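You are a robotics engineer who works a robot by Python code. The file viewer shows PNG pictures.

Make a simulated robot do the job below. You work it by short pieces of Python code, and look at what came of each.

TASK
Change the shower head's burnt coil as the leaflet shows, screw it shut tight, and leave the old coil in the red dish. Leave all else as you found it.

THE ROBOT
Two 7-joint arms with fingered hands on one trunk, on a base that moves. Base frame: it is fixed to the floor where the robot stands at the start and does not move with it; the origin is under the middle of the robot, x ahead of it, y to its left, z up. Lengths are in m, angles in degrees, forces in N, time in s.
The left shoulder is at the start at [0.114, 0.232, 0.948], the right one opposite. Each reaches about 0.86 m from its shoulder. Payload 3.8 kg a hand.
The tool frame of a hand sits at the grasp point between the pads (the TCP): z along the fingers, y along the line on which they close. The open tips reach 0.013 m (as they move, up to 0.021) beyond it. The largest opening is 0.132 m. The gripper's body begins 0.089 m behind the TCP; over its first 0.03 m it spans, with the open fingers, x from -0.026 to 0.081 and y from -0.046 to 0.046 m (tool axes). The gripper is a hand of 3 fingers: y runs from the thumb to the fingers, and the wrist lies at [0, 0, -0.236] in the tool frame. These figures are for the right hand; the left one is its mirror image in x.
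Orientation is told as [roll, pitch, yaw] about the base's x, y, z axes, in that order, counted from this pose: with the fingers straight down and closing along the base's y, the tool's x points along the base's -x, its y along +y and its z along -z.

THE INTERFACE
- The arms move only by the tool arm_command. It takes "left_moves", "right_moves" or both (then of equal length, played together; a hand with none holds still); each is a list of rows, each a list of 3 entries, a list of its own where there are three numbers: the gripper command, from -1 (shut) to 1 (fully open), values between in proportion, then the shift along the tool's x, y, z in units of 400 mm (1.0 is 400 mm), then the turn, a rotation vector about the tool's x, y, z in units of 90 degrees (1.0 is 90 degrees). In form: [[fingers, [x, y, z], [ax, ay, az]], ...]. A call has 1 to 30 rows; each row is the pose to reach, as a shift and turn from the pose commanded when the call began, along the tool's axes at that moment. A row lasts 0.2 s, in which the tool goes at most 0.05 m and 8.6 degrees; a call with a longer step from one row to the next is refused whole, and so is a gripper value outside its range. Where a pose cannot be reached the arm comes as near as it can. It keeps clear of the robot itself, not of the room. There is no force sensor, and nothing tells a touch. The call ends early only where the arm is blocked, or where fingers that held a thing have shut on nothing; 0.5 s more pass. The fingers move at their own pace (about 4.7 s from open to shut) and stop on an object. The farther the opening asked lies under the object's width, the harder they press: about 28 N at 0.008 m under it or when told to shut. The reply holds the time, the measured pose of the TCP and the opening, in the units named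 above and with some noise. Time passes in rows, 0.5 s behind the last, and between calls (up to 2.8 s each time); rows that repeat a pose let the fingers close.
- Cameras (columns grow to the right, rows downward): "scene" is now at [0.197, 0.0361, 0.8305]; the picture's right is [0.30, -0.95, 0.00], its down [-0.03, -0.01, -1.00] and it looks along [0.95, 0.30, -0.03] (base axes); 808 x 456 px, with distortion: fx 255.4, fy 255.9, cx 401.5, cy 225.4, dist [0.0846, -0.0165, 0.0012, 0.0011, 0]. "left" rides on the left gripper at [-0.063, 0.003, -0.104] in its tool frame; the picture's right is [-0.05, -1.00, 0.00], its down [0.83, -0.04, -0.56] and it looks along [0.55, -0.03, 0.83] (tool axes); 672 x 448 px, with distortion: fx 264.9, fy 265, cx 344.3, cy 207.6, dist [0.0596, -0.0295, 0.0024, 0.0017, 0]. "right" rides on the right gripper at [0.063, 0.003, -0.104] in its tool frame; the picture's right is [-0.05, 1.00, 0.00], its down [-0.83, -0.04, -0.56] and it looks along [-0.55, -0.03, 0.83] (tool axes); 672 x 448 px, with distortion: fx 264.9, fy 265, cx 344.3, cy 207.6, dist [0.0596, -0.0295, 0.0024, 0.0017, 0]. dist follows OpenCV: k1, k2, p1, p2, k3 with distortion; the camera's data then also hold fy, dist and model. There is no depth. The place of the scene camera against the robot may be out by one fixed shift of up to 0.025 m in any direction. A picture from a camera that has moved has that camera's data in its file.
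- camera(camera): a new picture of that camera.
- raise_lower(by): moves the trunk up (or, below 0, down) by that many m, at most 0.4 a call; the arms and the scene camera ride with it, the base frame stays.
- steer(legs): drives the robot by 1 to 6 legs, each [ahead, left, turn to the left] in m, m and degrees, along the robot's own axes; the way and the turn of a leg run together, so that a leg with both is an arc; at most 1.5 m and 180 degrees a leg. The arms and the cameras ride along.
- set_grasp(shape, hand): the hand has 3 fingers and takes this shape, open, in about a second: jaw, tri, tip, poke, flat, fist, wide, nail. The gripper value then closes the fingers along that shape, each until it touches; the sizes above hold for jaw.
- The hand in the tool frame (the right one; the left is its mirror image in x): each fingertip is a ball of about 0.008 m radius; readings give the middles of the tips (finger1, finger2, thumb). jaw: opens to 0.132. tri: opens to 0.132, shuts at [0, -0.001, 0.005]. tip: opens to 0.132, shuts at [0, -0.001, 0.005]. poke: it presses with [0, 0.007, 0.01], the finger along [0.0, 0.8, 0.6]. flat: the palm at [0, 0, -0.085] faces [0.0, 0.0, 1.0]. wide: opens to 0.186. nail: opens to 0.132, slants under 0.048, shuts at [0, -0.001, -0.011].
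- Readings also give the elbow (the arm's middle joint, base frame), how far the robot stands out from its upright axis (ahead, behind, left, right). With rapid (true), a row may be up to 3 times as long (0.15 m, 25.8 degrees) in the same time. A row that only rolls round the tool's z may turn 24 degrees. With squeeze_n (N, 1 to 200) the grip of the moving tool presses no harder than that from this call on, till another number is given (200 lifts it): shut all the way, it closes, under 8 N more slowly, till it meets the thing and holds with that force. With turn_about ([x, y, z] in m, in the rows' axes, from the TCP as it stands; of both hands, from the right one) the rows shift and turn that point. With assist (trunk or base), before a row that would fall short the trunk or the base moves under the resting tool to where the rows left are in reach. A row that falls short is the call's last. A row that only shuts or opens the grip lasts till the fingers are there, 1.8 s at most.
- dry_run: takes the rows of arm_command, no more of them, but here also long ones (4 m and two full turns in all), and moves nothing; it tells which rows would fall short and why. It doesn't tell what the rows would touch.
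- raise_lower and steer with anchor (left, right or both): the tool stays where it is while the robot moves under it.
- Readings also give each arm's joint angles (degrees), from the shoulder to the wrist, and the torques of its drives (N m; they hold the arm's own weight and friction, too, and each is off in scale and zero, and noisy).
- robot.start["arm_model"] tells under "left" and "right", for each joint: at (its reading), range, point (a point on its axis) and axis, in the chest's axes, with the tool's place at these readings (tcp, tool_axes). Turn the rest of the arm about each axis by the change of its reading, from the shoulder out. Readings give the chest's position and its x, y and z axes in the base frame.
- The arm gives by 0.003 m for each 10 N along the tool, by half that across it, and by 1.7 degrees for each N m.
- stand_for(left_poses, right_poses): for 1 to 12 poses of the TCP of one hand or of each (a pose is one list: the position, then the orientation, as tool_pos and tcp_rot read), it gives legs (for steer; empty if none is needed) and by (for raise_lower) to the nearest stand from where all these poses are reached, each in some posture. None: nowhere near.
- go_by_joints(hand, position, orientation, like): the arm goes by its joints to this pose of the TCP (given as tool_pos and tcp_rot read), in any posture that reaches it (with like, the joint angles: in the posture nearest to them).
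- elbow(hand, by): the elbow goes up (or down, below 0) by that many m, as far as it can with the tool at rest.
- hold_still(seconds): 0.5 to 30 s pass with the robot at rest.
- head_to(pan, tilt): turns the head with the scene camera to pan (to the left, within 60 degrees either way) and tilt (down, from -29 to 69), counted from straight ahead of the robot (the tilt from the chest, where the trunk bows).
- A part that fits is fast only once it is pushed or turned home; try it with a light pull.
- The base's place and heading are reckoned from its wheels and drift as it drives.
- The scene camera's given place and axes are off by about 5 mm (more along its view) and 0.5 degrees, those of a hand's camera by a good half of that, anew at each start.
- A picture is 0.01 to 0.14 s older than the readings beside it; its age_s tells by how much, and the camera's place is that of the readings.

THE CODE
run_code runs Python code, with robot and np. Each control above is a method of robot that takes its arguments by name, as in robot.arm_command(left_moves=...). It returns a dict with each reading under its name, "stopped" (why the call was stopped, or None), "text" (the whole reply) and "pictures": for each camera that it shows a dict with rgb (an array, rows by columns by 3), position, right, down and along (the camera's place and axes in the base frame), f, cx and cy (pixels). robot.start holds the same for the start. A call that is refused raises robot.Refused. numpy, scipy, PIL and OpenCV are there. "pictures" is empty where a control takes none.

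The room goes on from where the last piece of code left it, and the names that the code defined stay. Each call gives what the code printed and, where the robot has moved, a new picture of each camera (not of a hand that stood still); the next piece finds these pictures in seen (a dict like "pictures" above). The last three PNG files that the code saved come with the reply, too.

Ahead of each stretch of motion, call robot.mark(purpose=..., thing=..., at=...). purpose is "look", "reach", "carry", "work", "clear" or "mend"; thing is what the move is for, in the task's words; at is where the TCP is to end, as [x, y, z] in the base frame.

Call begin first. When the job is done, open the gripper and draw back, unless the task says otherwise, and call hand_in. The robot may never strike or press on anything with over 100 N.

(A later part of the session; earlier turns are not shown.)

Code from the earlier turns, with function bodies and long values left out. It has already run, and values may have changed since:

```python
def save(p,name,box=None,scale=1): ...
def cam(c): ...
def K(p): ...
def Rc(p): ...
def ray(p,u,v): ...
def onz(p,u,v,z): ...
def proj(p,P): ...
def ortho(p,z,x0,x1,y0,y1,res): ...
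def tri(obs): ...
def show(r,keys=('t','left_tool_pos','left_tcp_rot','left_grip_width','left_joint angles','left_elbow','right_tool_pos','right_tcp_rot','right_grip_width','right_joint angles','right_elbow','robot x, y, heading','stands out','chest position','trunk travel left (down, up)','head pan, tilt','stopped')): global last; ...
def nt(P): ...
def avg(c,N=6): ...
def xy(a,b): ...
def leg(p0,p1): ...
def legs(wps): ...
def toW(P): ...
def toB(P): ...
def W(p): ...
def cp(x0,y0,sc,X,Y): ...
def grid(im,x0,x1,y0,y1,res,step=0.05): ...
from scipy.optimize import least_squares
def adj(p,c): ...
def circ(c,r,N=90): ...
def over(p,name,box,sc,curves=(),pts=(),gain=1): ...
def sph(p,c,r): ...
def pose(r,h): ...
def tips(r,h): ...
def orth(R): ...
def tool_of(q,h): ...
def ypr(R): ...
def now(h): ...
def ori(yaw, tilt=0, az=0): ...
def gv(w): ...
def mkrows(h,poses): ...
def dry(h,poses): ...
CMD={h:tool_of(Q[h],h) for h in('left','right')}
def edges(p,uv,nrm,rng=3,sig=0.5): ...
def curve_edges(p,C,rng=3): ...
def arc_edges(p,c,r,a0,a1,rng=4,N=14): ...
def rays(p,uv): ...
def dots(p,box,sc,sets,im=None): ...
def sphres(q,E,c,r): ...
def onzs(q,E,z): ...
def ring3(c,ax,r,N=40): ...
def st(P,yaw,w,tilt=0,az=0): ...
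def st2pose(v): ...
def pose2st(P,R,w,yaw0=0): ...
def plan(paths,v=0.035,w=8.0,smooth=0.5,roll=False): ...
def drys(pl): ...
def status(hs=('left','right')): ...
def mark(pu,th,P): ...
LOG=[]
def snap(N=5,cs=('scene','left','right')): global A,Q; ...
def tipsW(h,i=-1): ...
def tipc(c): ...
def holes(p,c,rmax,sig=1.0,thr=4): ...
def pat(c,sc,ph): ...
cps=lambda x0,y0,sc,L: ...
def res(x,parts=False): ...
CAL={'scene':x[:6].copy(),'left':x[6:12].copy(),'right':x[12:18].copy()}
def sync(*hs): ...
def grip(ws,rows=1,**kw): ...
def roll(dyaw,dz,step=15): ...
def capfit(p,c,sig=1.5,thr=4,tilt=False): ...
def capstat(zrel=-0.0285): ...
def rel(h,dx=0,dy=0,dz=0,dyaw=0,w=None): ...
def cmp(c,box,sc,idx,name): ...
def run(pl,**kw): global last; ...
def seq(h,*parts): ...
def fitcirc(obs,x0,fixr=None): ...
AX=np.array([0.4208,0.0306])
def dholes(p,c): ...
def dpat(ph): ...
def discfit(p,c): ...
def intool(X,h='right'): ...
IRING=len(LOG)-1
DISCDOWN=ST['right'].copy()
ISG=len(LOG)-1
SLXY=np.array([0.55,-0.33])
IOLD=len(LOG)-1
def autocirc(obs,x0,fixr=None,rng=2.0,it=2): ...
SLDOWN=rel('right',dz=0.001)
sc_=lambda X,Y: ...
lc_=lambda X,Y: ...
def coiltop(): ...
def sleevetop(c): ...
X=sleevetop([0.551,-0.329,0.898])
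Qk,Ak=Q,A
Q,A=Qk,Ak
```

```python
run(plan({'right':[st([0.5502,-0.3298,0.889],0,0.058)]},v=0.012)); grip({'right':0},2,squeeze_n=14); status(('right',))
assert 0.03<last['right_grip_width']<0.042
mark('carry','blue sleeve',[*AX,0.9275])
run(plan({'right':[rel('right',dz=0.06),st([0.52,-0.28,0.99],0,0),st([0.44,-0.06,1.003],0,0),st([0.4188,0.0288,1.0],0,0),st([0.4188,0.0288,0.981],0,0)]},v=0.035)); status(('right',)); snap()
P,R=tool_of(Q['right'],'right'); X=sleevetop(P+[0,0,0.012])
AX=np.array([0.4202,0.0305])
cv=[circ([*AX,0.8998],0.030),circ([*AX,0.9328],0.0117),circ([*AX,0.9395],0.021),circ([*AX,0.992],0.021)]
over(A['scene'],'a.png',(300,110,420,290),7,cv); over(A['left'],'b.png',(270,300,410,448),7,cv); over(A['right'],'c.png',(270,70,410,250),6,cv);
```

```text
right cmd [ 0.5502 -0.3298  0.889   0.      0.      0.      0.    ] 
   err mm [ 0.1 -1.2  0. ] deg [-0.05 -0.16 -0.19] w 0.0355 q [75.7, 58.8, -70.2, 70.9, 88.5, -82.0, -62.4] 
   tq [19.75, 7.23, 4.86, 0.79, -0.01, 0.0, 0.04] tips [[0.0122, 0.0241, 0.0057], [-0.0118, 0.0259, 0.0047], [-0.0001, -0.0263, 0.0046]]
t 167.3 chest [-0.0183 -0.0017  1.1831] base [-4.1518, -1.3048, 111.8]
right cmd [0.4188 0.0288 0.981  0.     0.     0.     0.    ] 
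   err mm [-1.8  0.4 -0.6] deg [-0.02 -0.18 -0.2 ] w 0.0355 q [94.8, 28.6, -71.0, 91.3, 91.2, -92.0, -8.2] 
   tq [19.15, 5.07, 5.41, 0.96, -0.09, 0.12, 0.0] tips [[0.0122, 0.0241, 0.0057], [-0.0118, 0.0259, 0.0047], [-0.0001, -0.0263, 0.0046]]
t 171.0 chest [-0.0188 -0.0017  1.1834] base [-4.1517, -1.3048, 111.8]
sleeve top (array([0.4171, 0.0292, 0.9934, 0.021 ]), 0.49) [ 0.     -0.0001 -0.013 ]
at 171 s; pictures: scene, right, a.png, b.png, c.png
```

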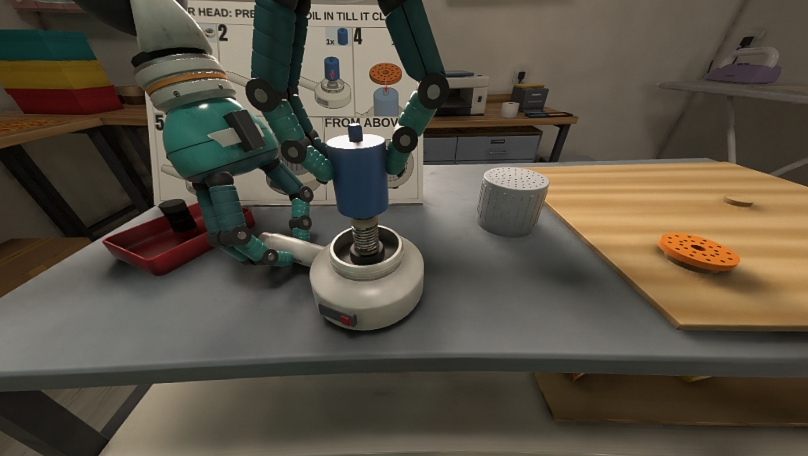

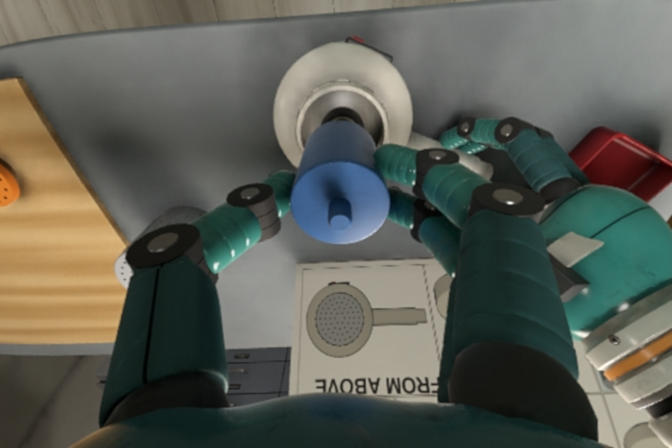

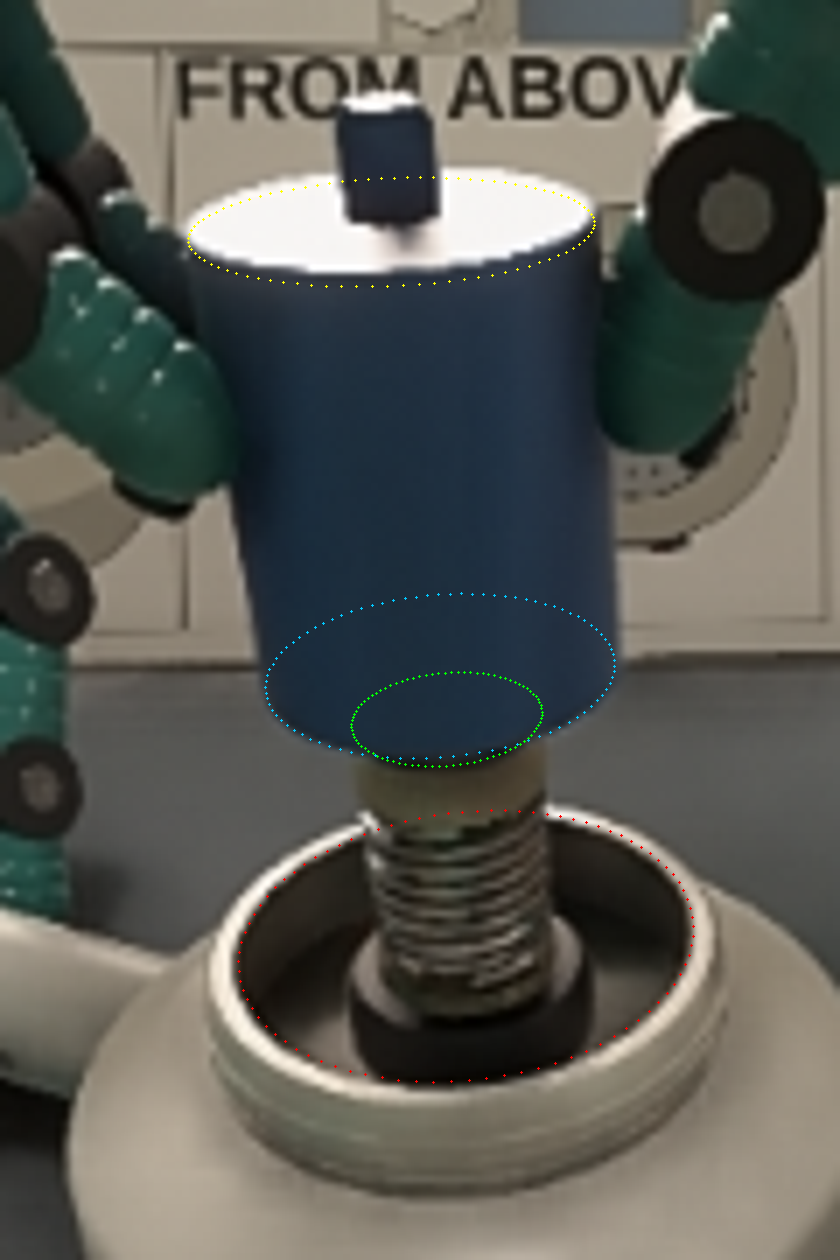

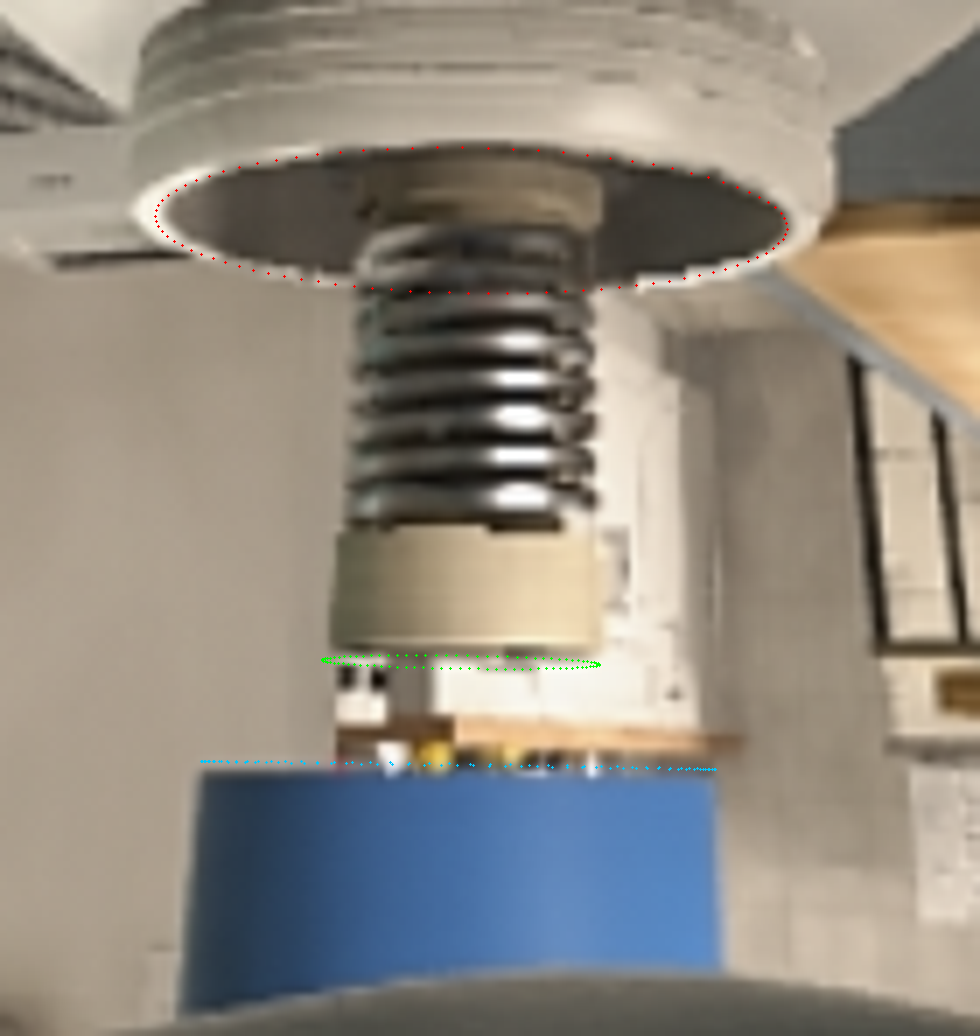

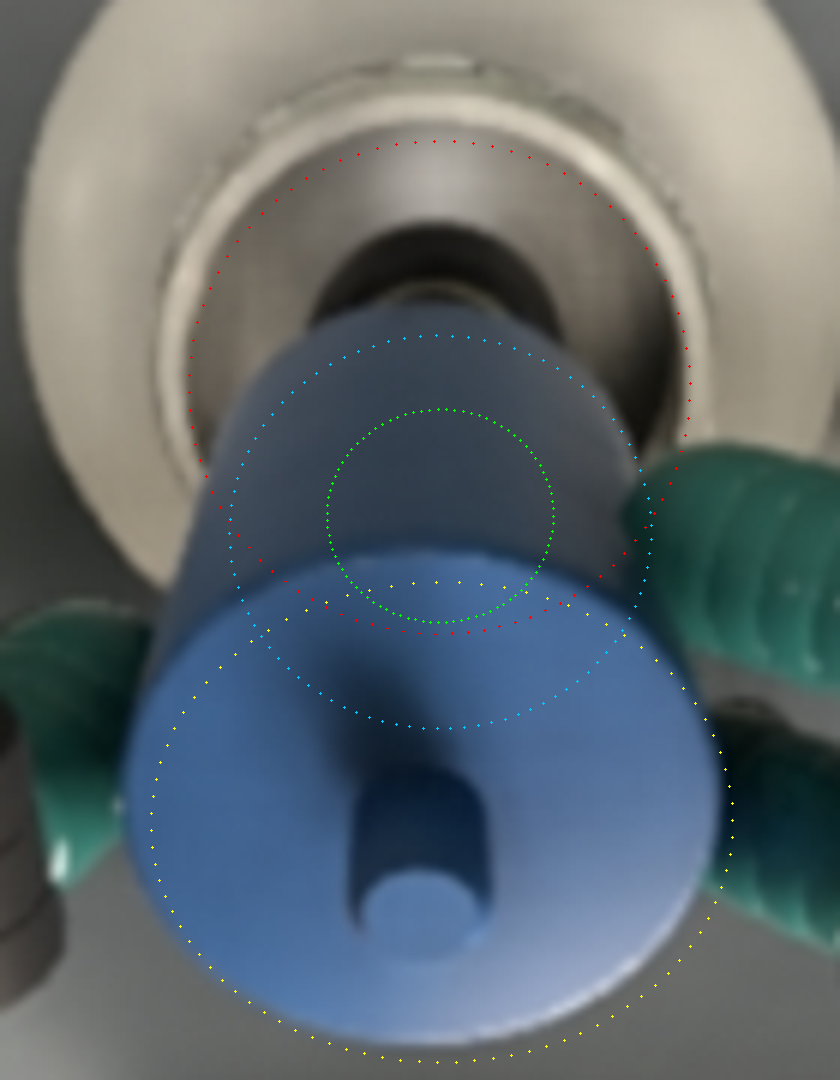

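```python
run(plan({'right':[st([0.4192,0.0289,0.9425],0,0)]},v=0.012)); status(('right',)); snap()
cv=[circ([*AX,0.8998],0.030),circ([*AX,0.9012],0.021),circ([*AX,0.9545],0.021),circ([*AX,0.893],0.016)]
over(A['scene'],'a.png',(310,160,420,290),8,cv); over(A['left'],'b.png',(270,300,410,448),7,cv); cmp('right',(260,70,420,260),5,(ISG+1,-1),'c.png')
```

```text
right cmd [0.4192 0.0289 0.9425 0.     0.     0.     0.    ] 
   err mm [ 0.  -0.  -1.6] deg [ 0.08 -0.19 -0.21] w 0.0356 q [91.4, 27.5, -73.2, 90.8, 87.6, -89.2, -8.6] 
   tq [19.39, 4.09, 5.39, 1.09, -0.08, 0.06, 0.07] tips [[0.0122, 0.0241, 0.0057], [-0.0118, 0.0259, 0.0047], [-0.0001, -0.0263, 0.0046]]
t 172.6 chest [-0.0188 -0.0017  1.1834] base [-4.1518, -1.3048, 111.8]
at 173 s; pictures: scene, right, a.png, b.png, c.png
```

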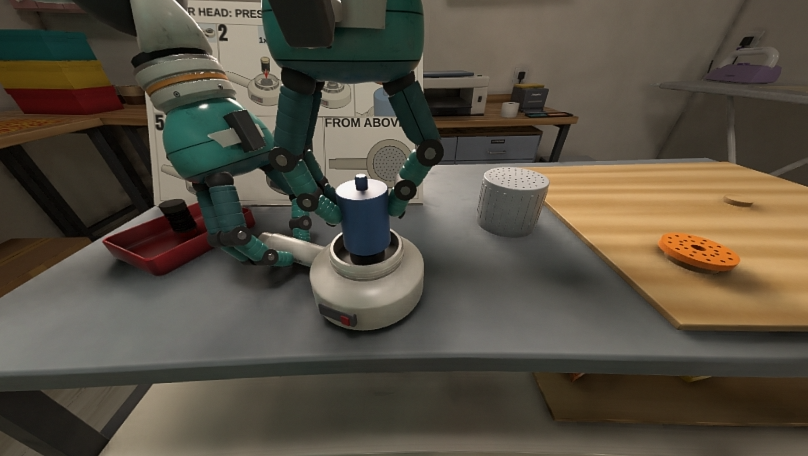

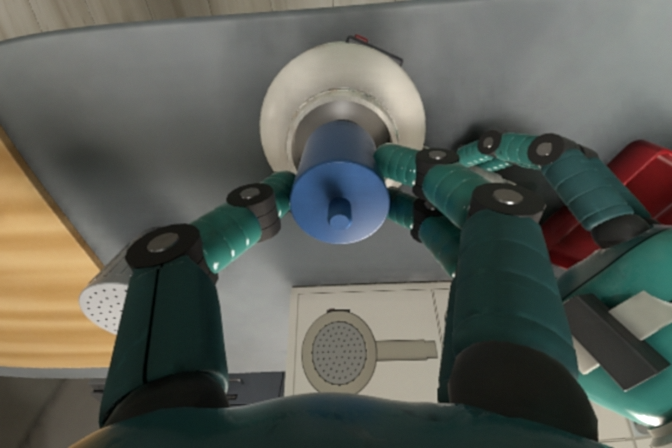

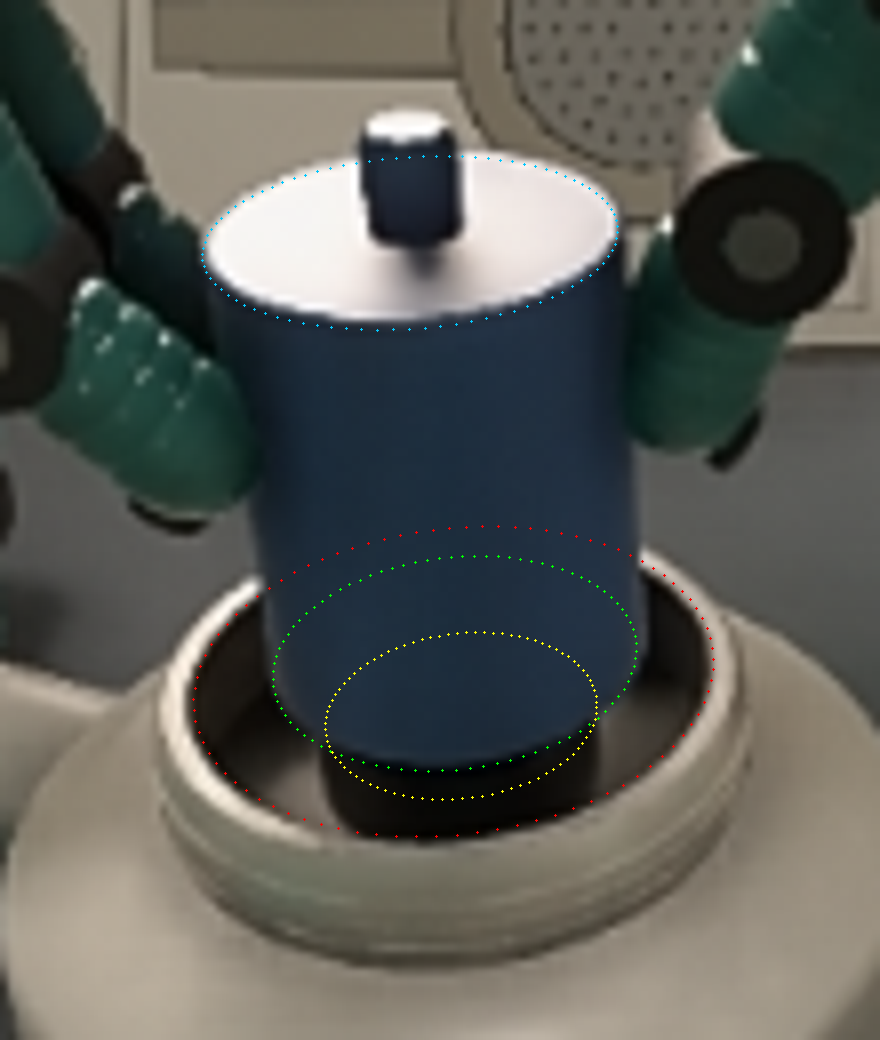

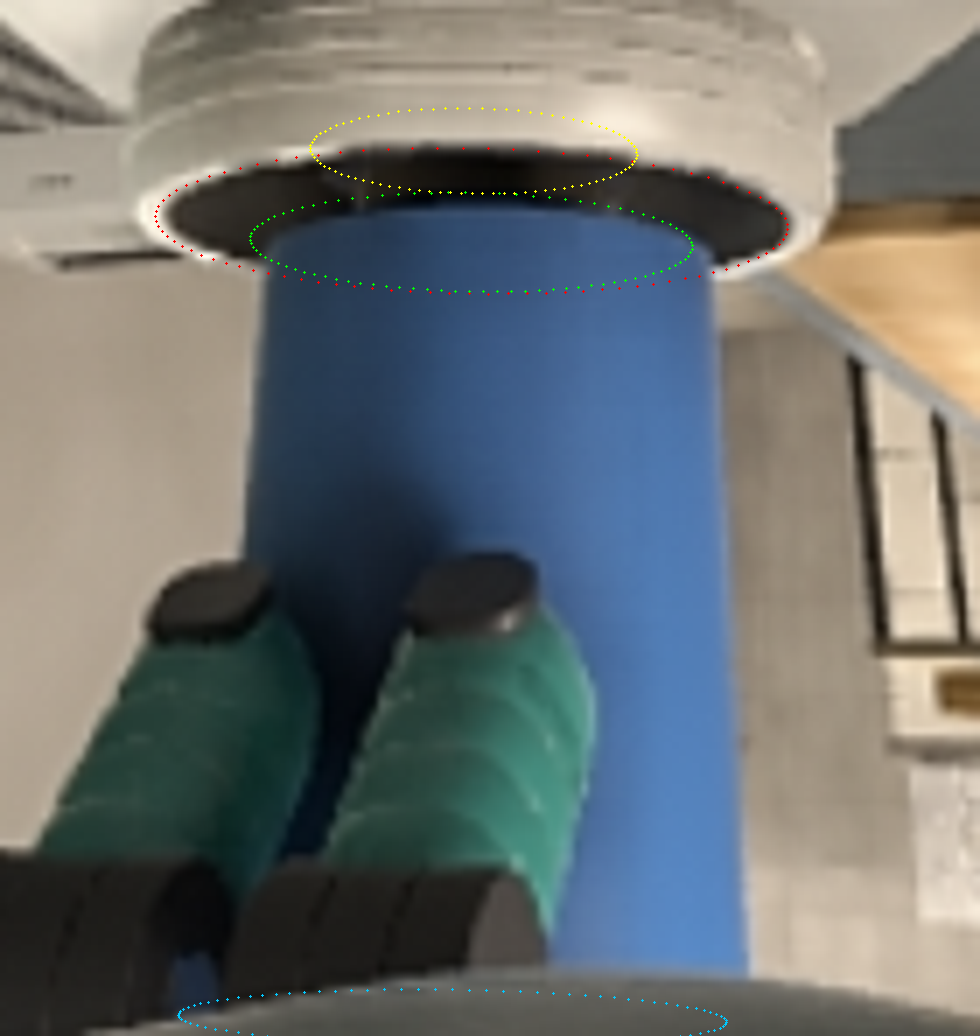

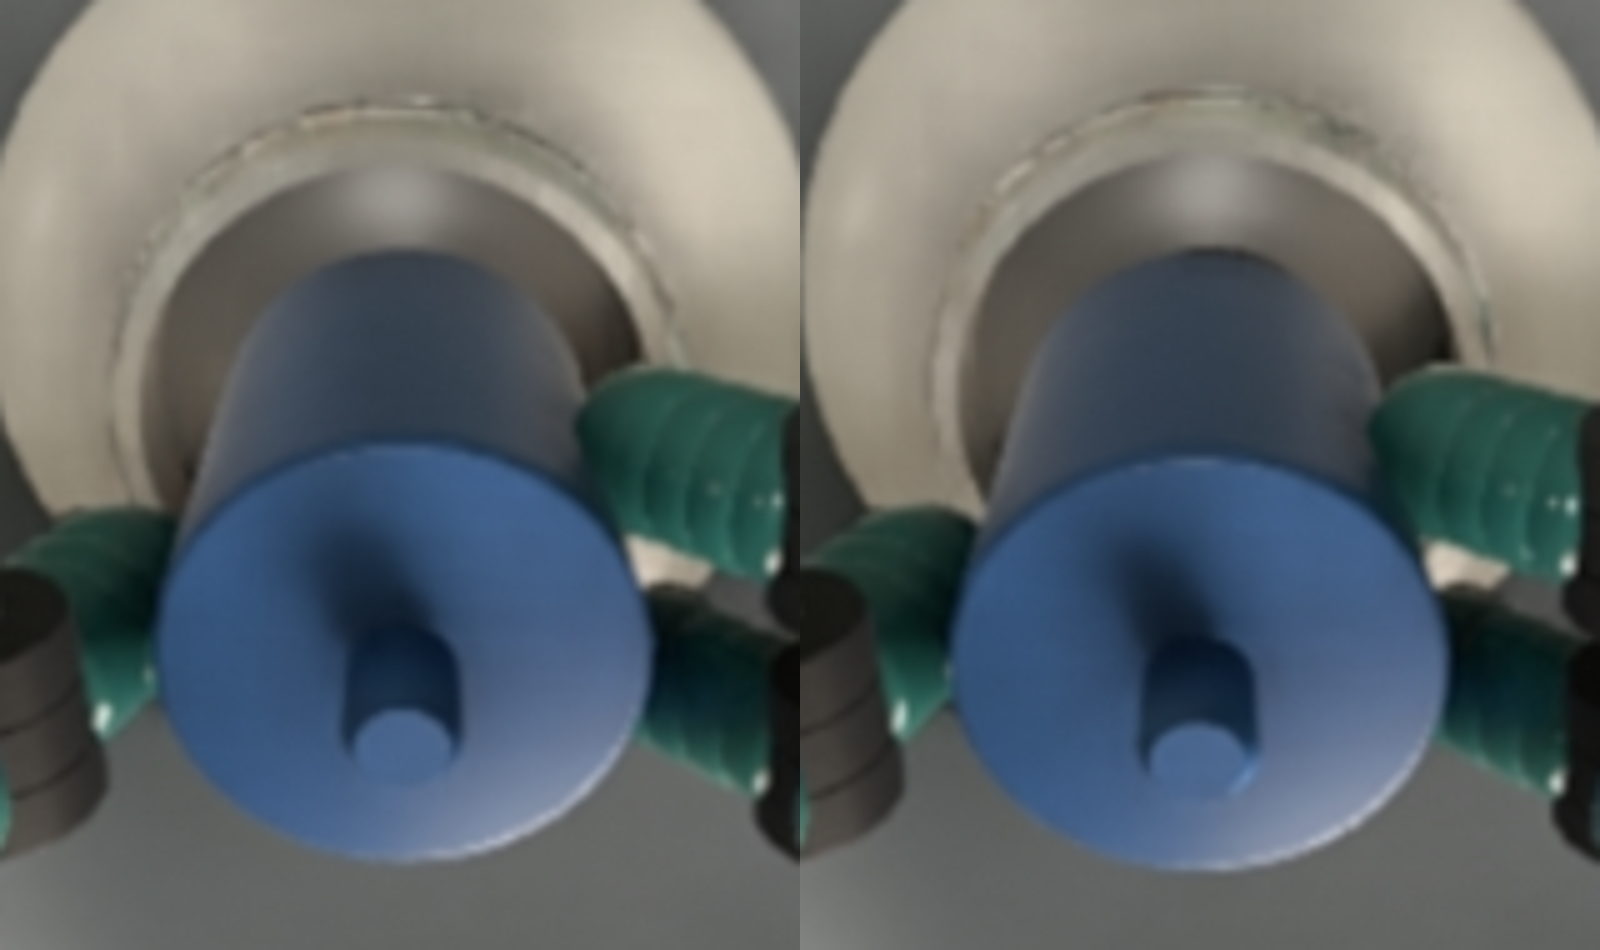

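```python
run({'right':np.array([rel('right',-0.001,0.0001,z) for z in(-0.002,-0.006,-0.010,-0.014,-0.0165,-0.0185)])}); status(('right',)); snap()
cmp('scene',(310,170,420,290),7,(ISG,-1),'a.png'); cmp('left',(270,300,410,448),6,(ISG,-1),'b.png')
```

```text
right cmd [0.4182 0.029  0.924  0.     0.     0.     0.    ] 
   err mm [-0.9  0.4  1.9] deg [ 0.06 -0.13 -0.17] w 0.0357 q [89.9, 26.9, -74.2, 90.7, 86.0, -87.9, -8.5] 
   tq [18.3, 3.78, 4.82, 1.16, -0.27, 0.14, 0.09] tips [[0.0122, 0.0241, 0.0057], [-0.0125, 0.0247, 0.0056], [-0.0001, -0.0263, 0.0046]]
t 174.1 chest [-0.0189 -0.0017  1.1834] base [-4.1517, -1.3048, 111.8]
at 174 s; pictures: scene, right, a.png, b.png
```

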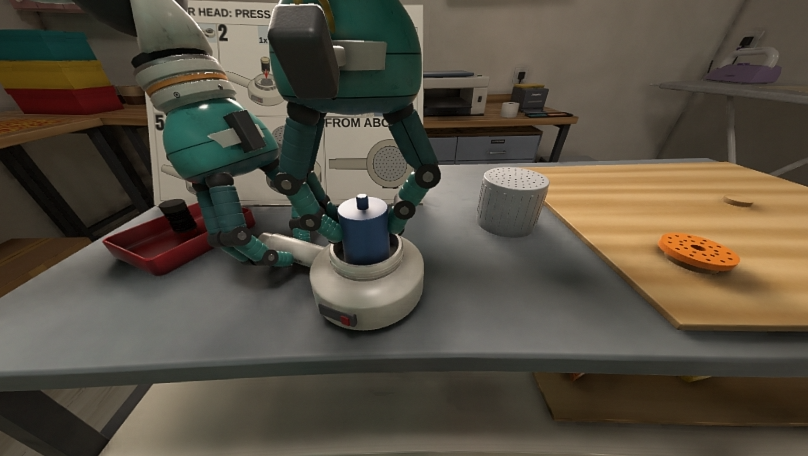

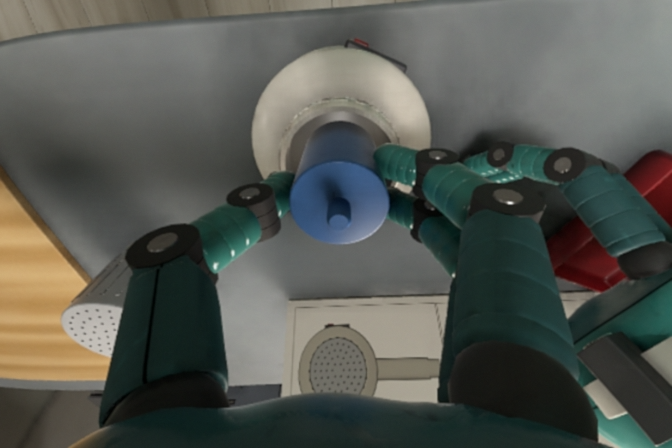

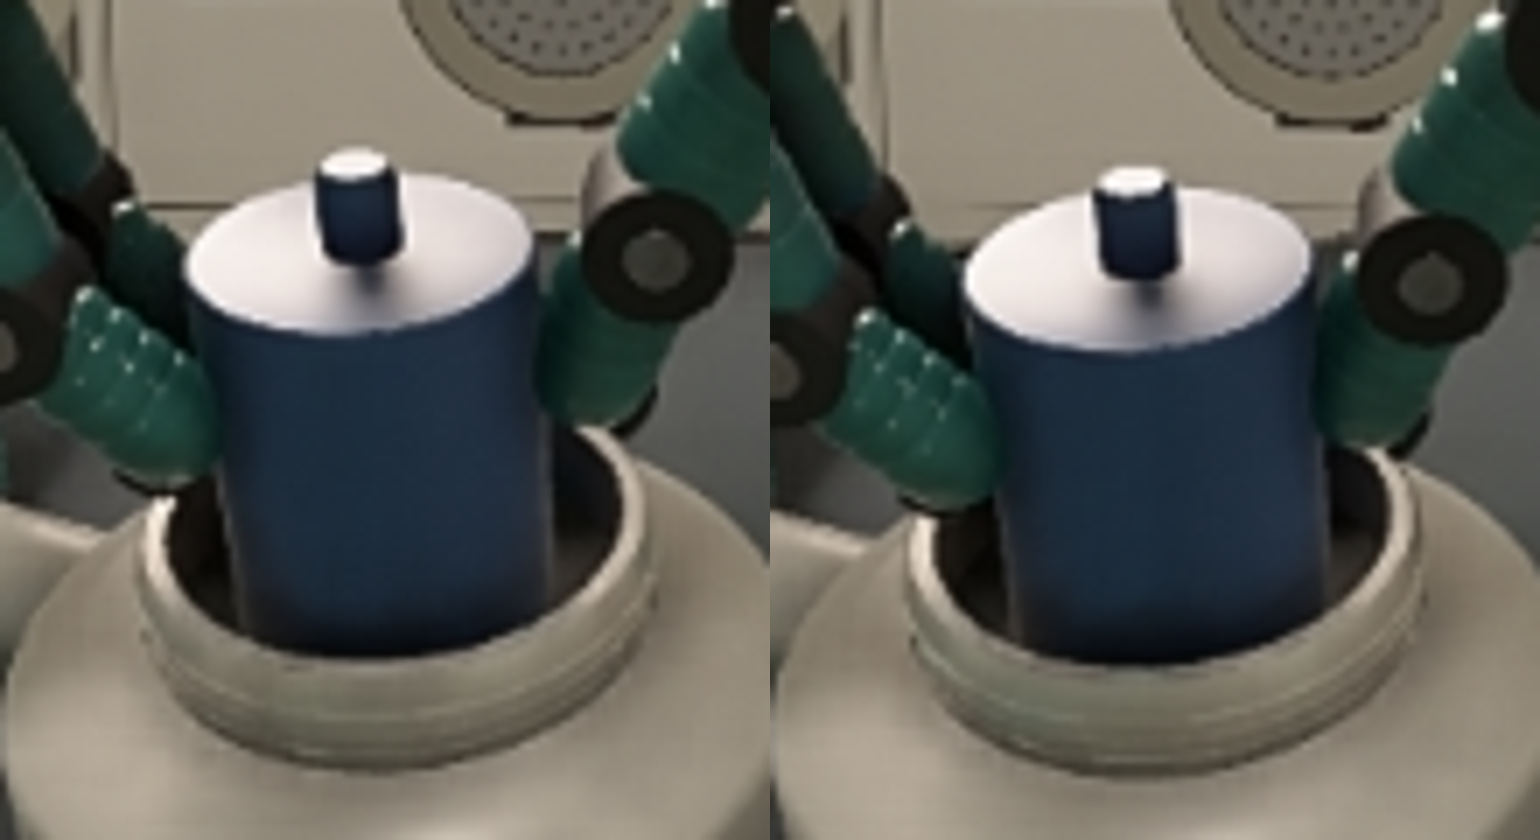

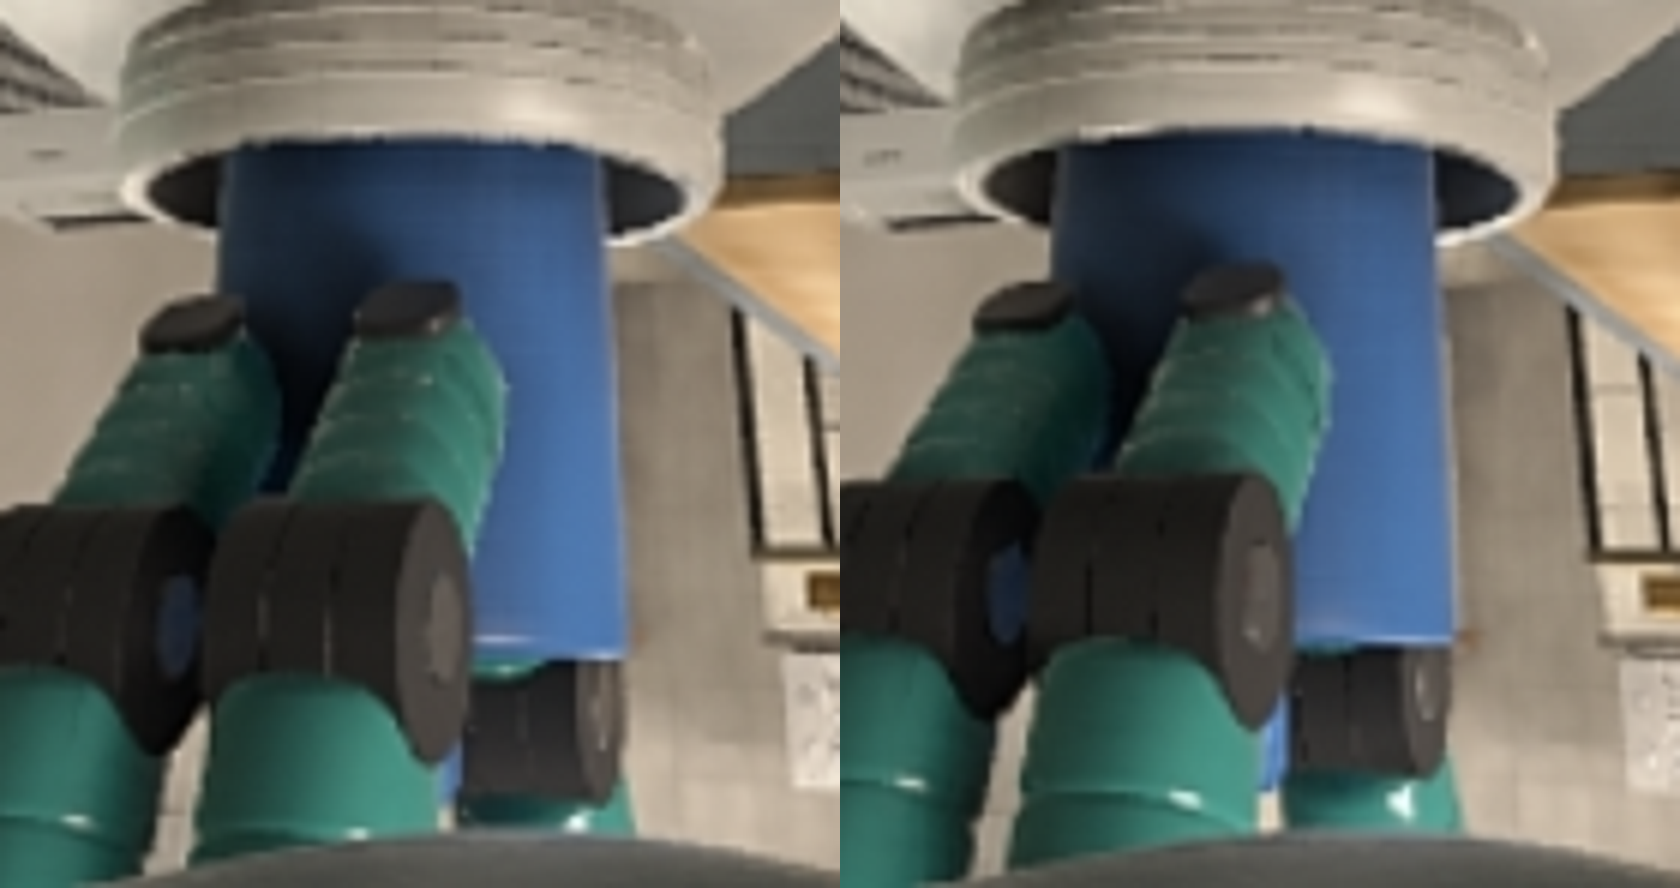

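```python
run({'right':np.array([rel('right',dz=-0.002),rel('right',dz=-0.002),rel('right',dz=0.0005),rel('right',dz=0.0005,w=0.064)])}); print(last['right_grip_width'])
assert last['right_grip_width']>0.057
mark('reach','orange disc',DISCDOWN)
run(plan({'right':[rel('right',dz=0.06,w=0.066),st([0.43,-0.08,0.985],0,0.074),st([*DISCDOWN[:2],0.93],0,0.078),st([*DISCDOWN[:2],0.888],0,0.078)]},v=0.035)); status(('right',)); snap(); ISL2=len(LOG)-1
a=discfit(A['right'],[0.457,-0.319,0.8645]); print(a,intool(a[0]))
cmp('scene',(310,170,420,290),7,(IRING,-1),'a.png'); cmp('left',(270,300,410,448),6,(IRING,-1),'b.png')
```

```text
0.0631
right cmd [ 0.4568 -0.3189  0.888   0.      0.      0.      0.078 ] 
   err mm [ 1.2 -0.1  1.3] deg [ 0.11 -0.14 -0.19] w 0.0759 q [71.1, 72.1, -70.6, 99.0, 87.9, -78.7, -47.6] 
   tq [16.32, 7.69, 5.25, 1.23, -0.08, -0.05, 0.07] tips [[0.0117, 0.0463, 0.0047], [-0.012, 0.0462, 0.0049], [0.0006, -0.0477, 0.0045]]
t 179.7 chest [-0.0183 -0.0017  1.1831] base [-4.1518, -1.3048, 111.8]
(array([ 0.4577, -0.3199,  0.8651]), array([ 5.21,  0.26, -0.35]), 24, 0.03) [ 0.0002 -0.0008  0.0241]
at 180 s; pictures: scene, right, a.png, b.png
```

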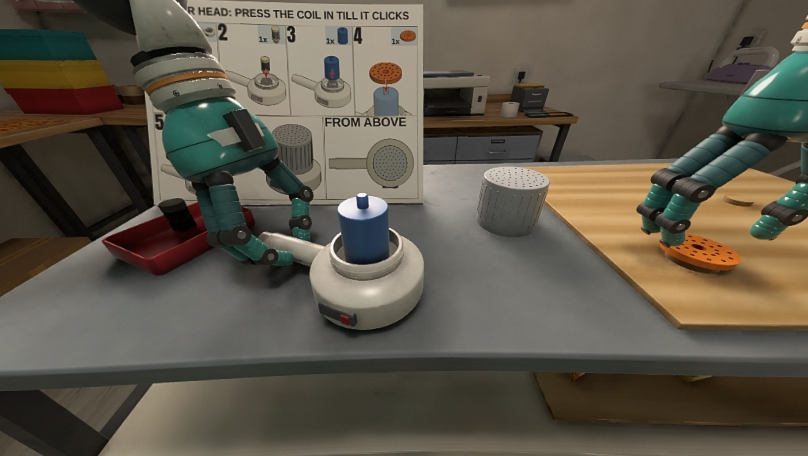

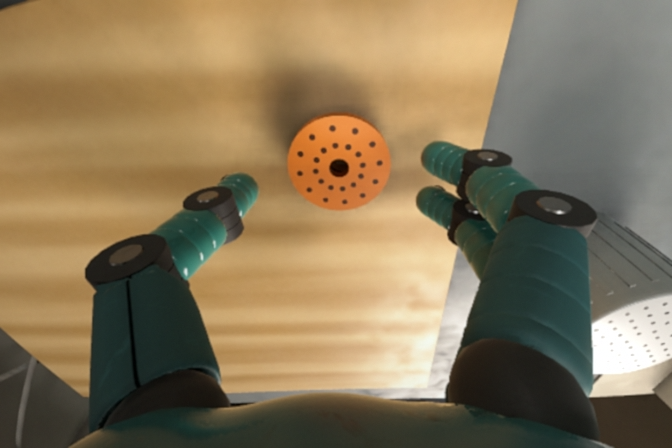

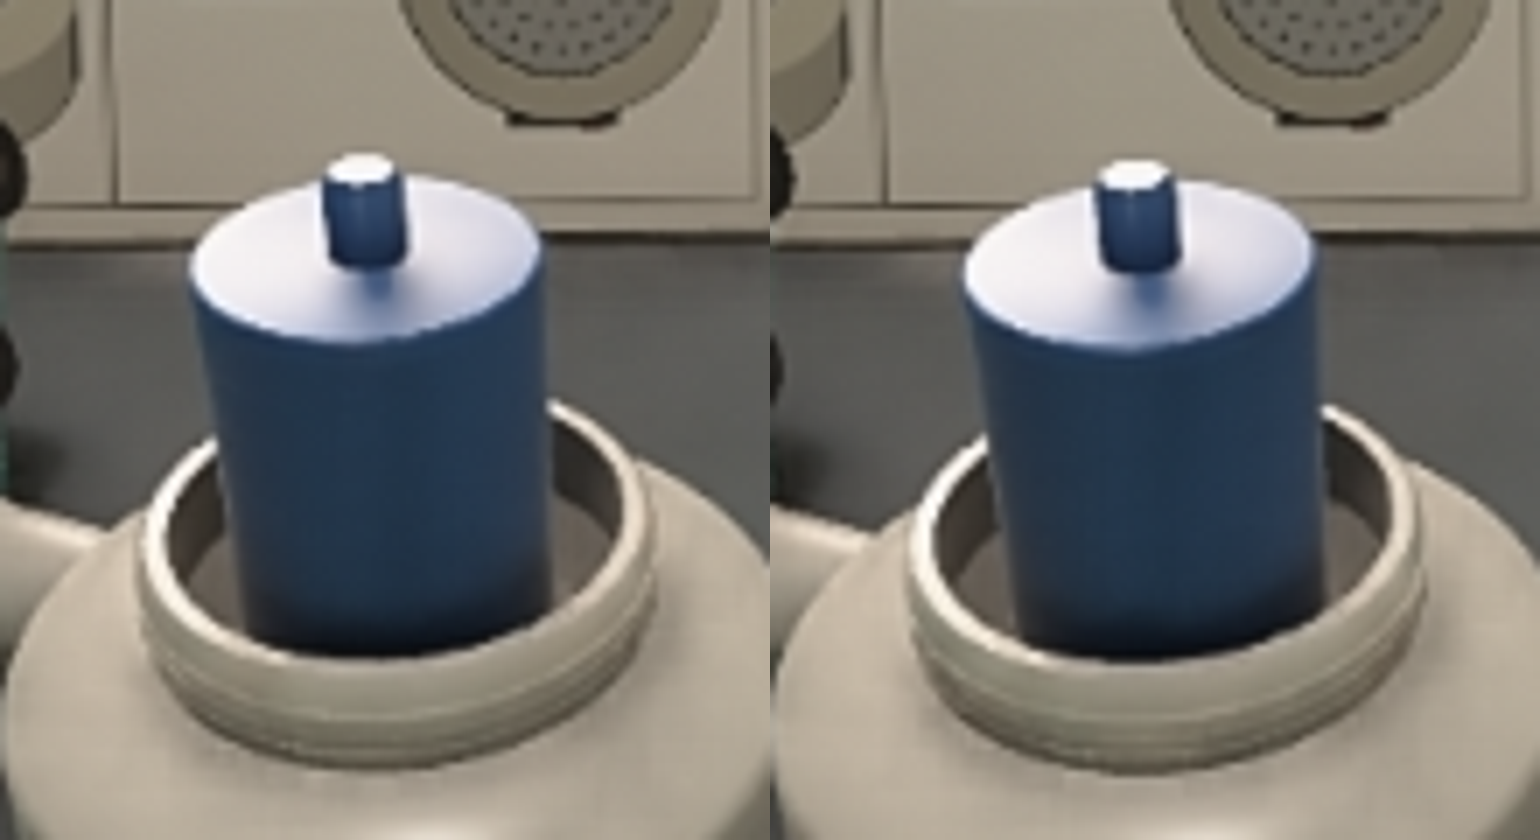

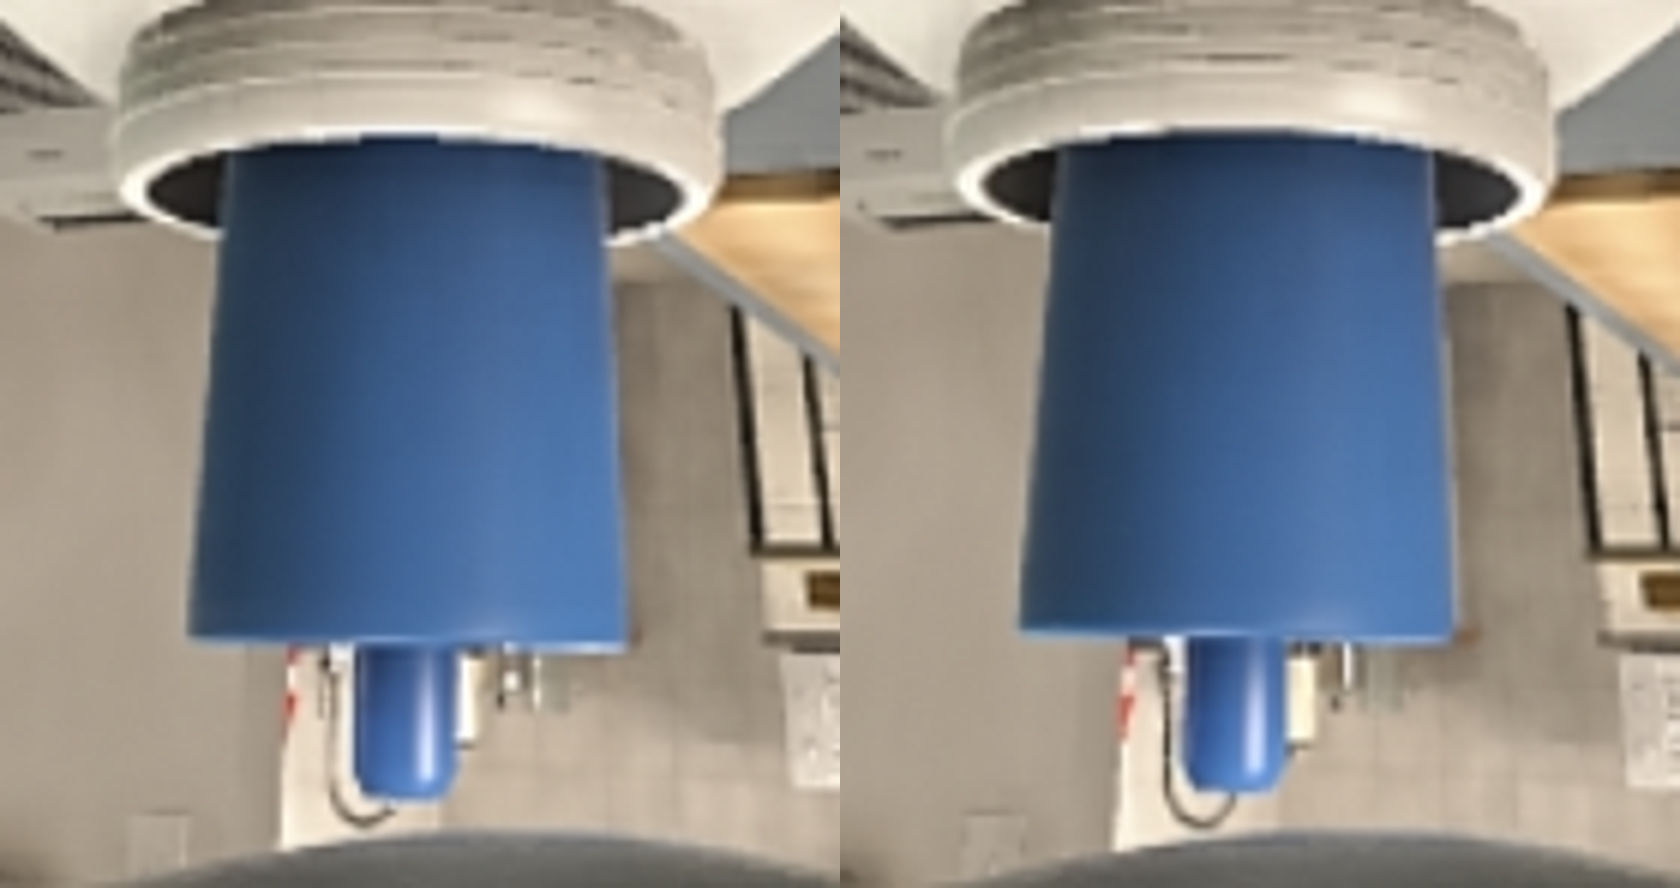

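```python
d=CMD['right'][1]@(intool(a[0])-[-0.0005,-0.0006,0.0003])
run(plan({'right':[rel('right',*d,w=0.07)]},v=0.012)); grip({'right':0},2,squeeze_n=10); snap(3,('right',))
P,R=tool_of(Q['right'],'right'); a=discfit(A['right'],P); print(a,intool(a[0]),last['right_grip_width'])
assert np.linalg.norm(intool(a[0]))<0.0025 and last['right_grip_width']<0.052
mark('carry','orange disc',[*AX,0.946])
run(plan({'right':[rel('right',dz=0.05),st([0.445,-0.22,0.98],0,0),st([0.4185,0.0293,0.992],0,0),st([0.4185,0.0293,0.962],0,0)]},v=0.035)); status(('right',)); snap(8)
P,R=tool_of(Q['right'],'right'); a=discfit(A['right'],P); print(a,intool(a[0]))
def neckR():
    P,R=tool_of(Q['right'],'right'); nr=autocirc([(A['right'],[(115,245)])],[P[0],P[1],0.8998,0.03],0.03,rng=3); X=onzs(A['right'],nr[2][0],0.8998)
    c=least_squares(lambda c:np.linalg.norm(X[:,:2]-c,axis=1)-0.03,X.mean(0)[:2]+[0.02,0],loss='soft_l1',f_scale=0.0003).x
    print('neck by right',nr[:2],'at fixed z',c); return c
c=neckR(); print('disc-neck',a[0][:2]-c)
cv=[circ([*AX,0.8998],0.030),circ([*AX,0.9617],0.0277),circ([*AX,0.9547],0.0277),circ([*AX,0.949],0.004),circ([*AX,0.9617],0.005),circ([*AX,0.9383],0.021)]
over(A['scene'],'a.png',(305,150,420,285),8,cv); over(A['left'],'b.png',(270,300,410,448),7,cv); save(Q['right'],'c.png',(270,80,410,250),7)
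```

```text
(array([ 0.4575, -0.3184,  0.8644]), array([ 4.96,  0.11, -0.01]), 24, 0.03) [-0.0015 -0.0001 -0.0004] 0.047
right cmd [0.4185 0.0293 0.962  0.     0.     0.     0.    ] 
   err mm [-0.2  0.6 -1. ] deg [ 0.03 -0.21 -0.22] w 0.0468 q [92.8, 27.8, -71.6, 91.0, 89.0, -91.1, -8.3] 
   tq [19.53, 4.19, 5.51, 0.89, -0.14, 0.09, 0.0] tips [[0.0119, 0.0308, 0.0044], [-0.0114, 0.033, 0.0045], [-0.0006, -0.0318, 0.004]]
t 186.2 chest [-0.0187 -0.0017  1.1833] base [-4.1518, -1.3048, 111.8]
(array([0.4198, 0.0298, 0.9614]), array([ 4.88, -0.03, -0.56]), 24, 0.03) [-0.0014 -0.0001 -0.0004]
neck by right (array([0.4193, 0.0294, 0.8957, 0.03  ]), 0.3) at fixed z [0.4186 0.0295]
disc-neck [0.0011 0.0003]
at 186 s; pictures: scene, right, a.png, b.png, c.png
```

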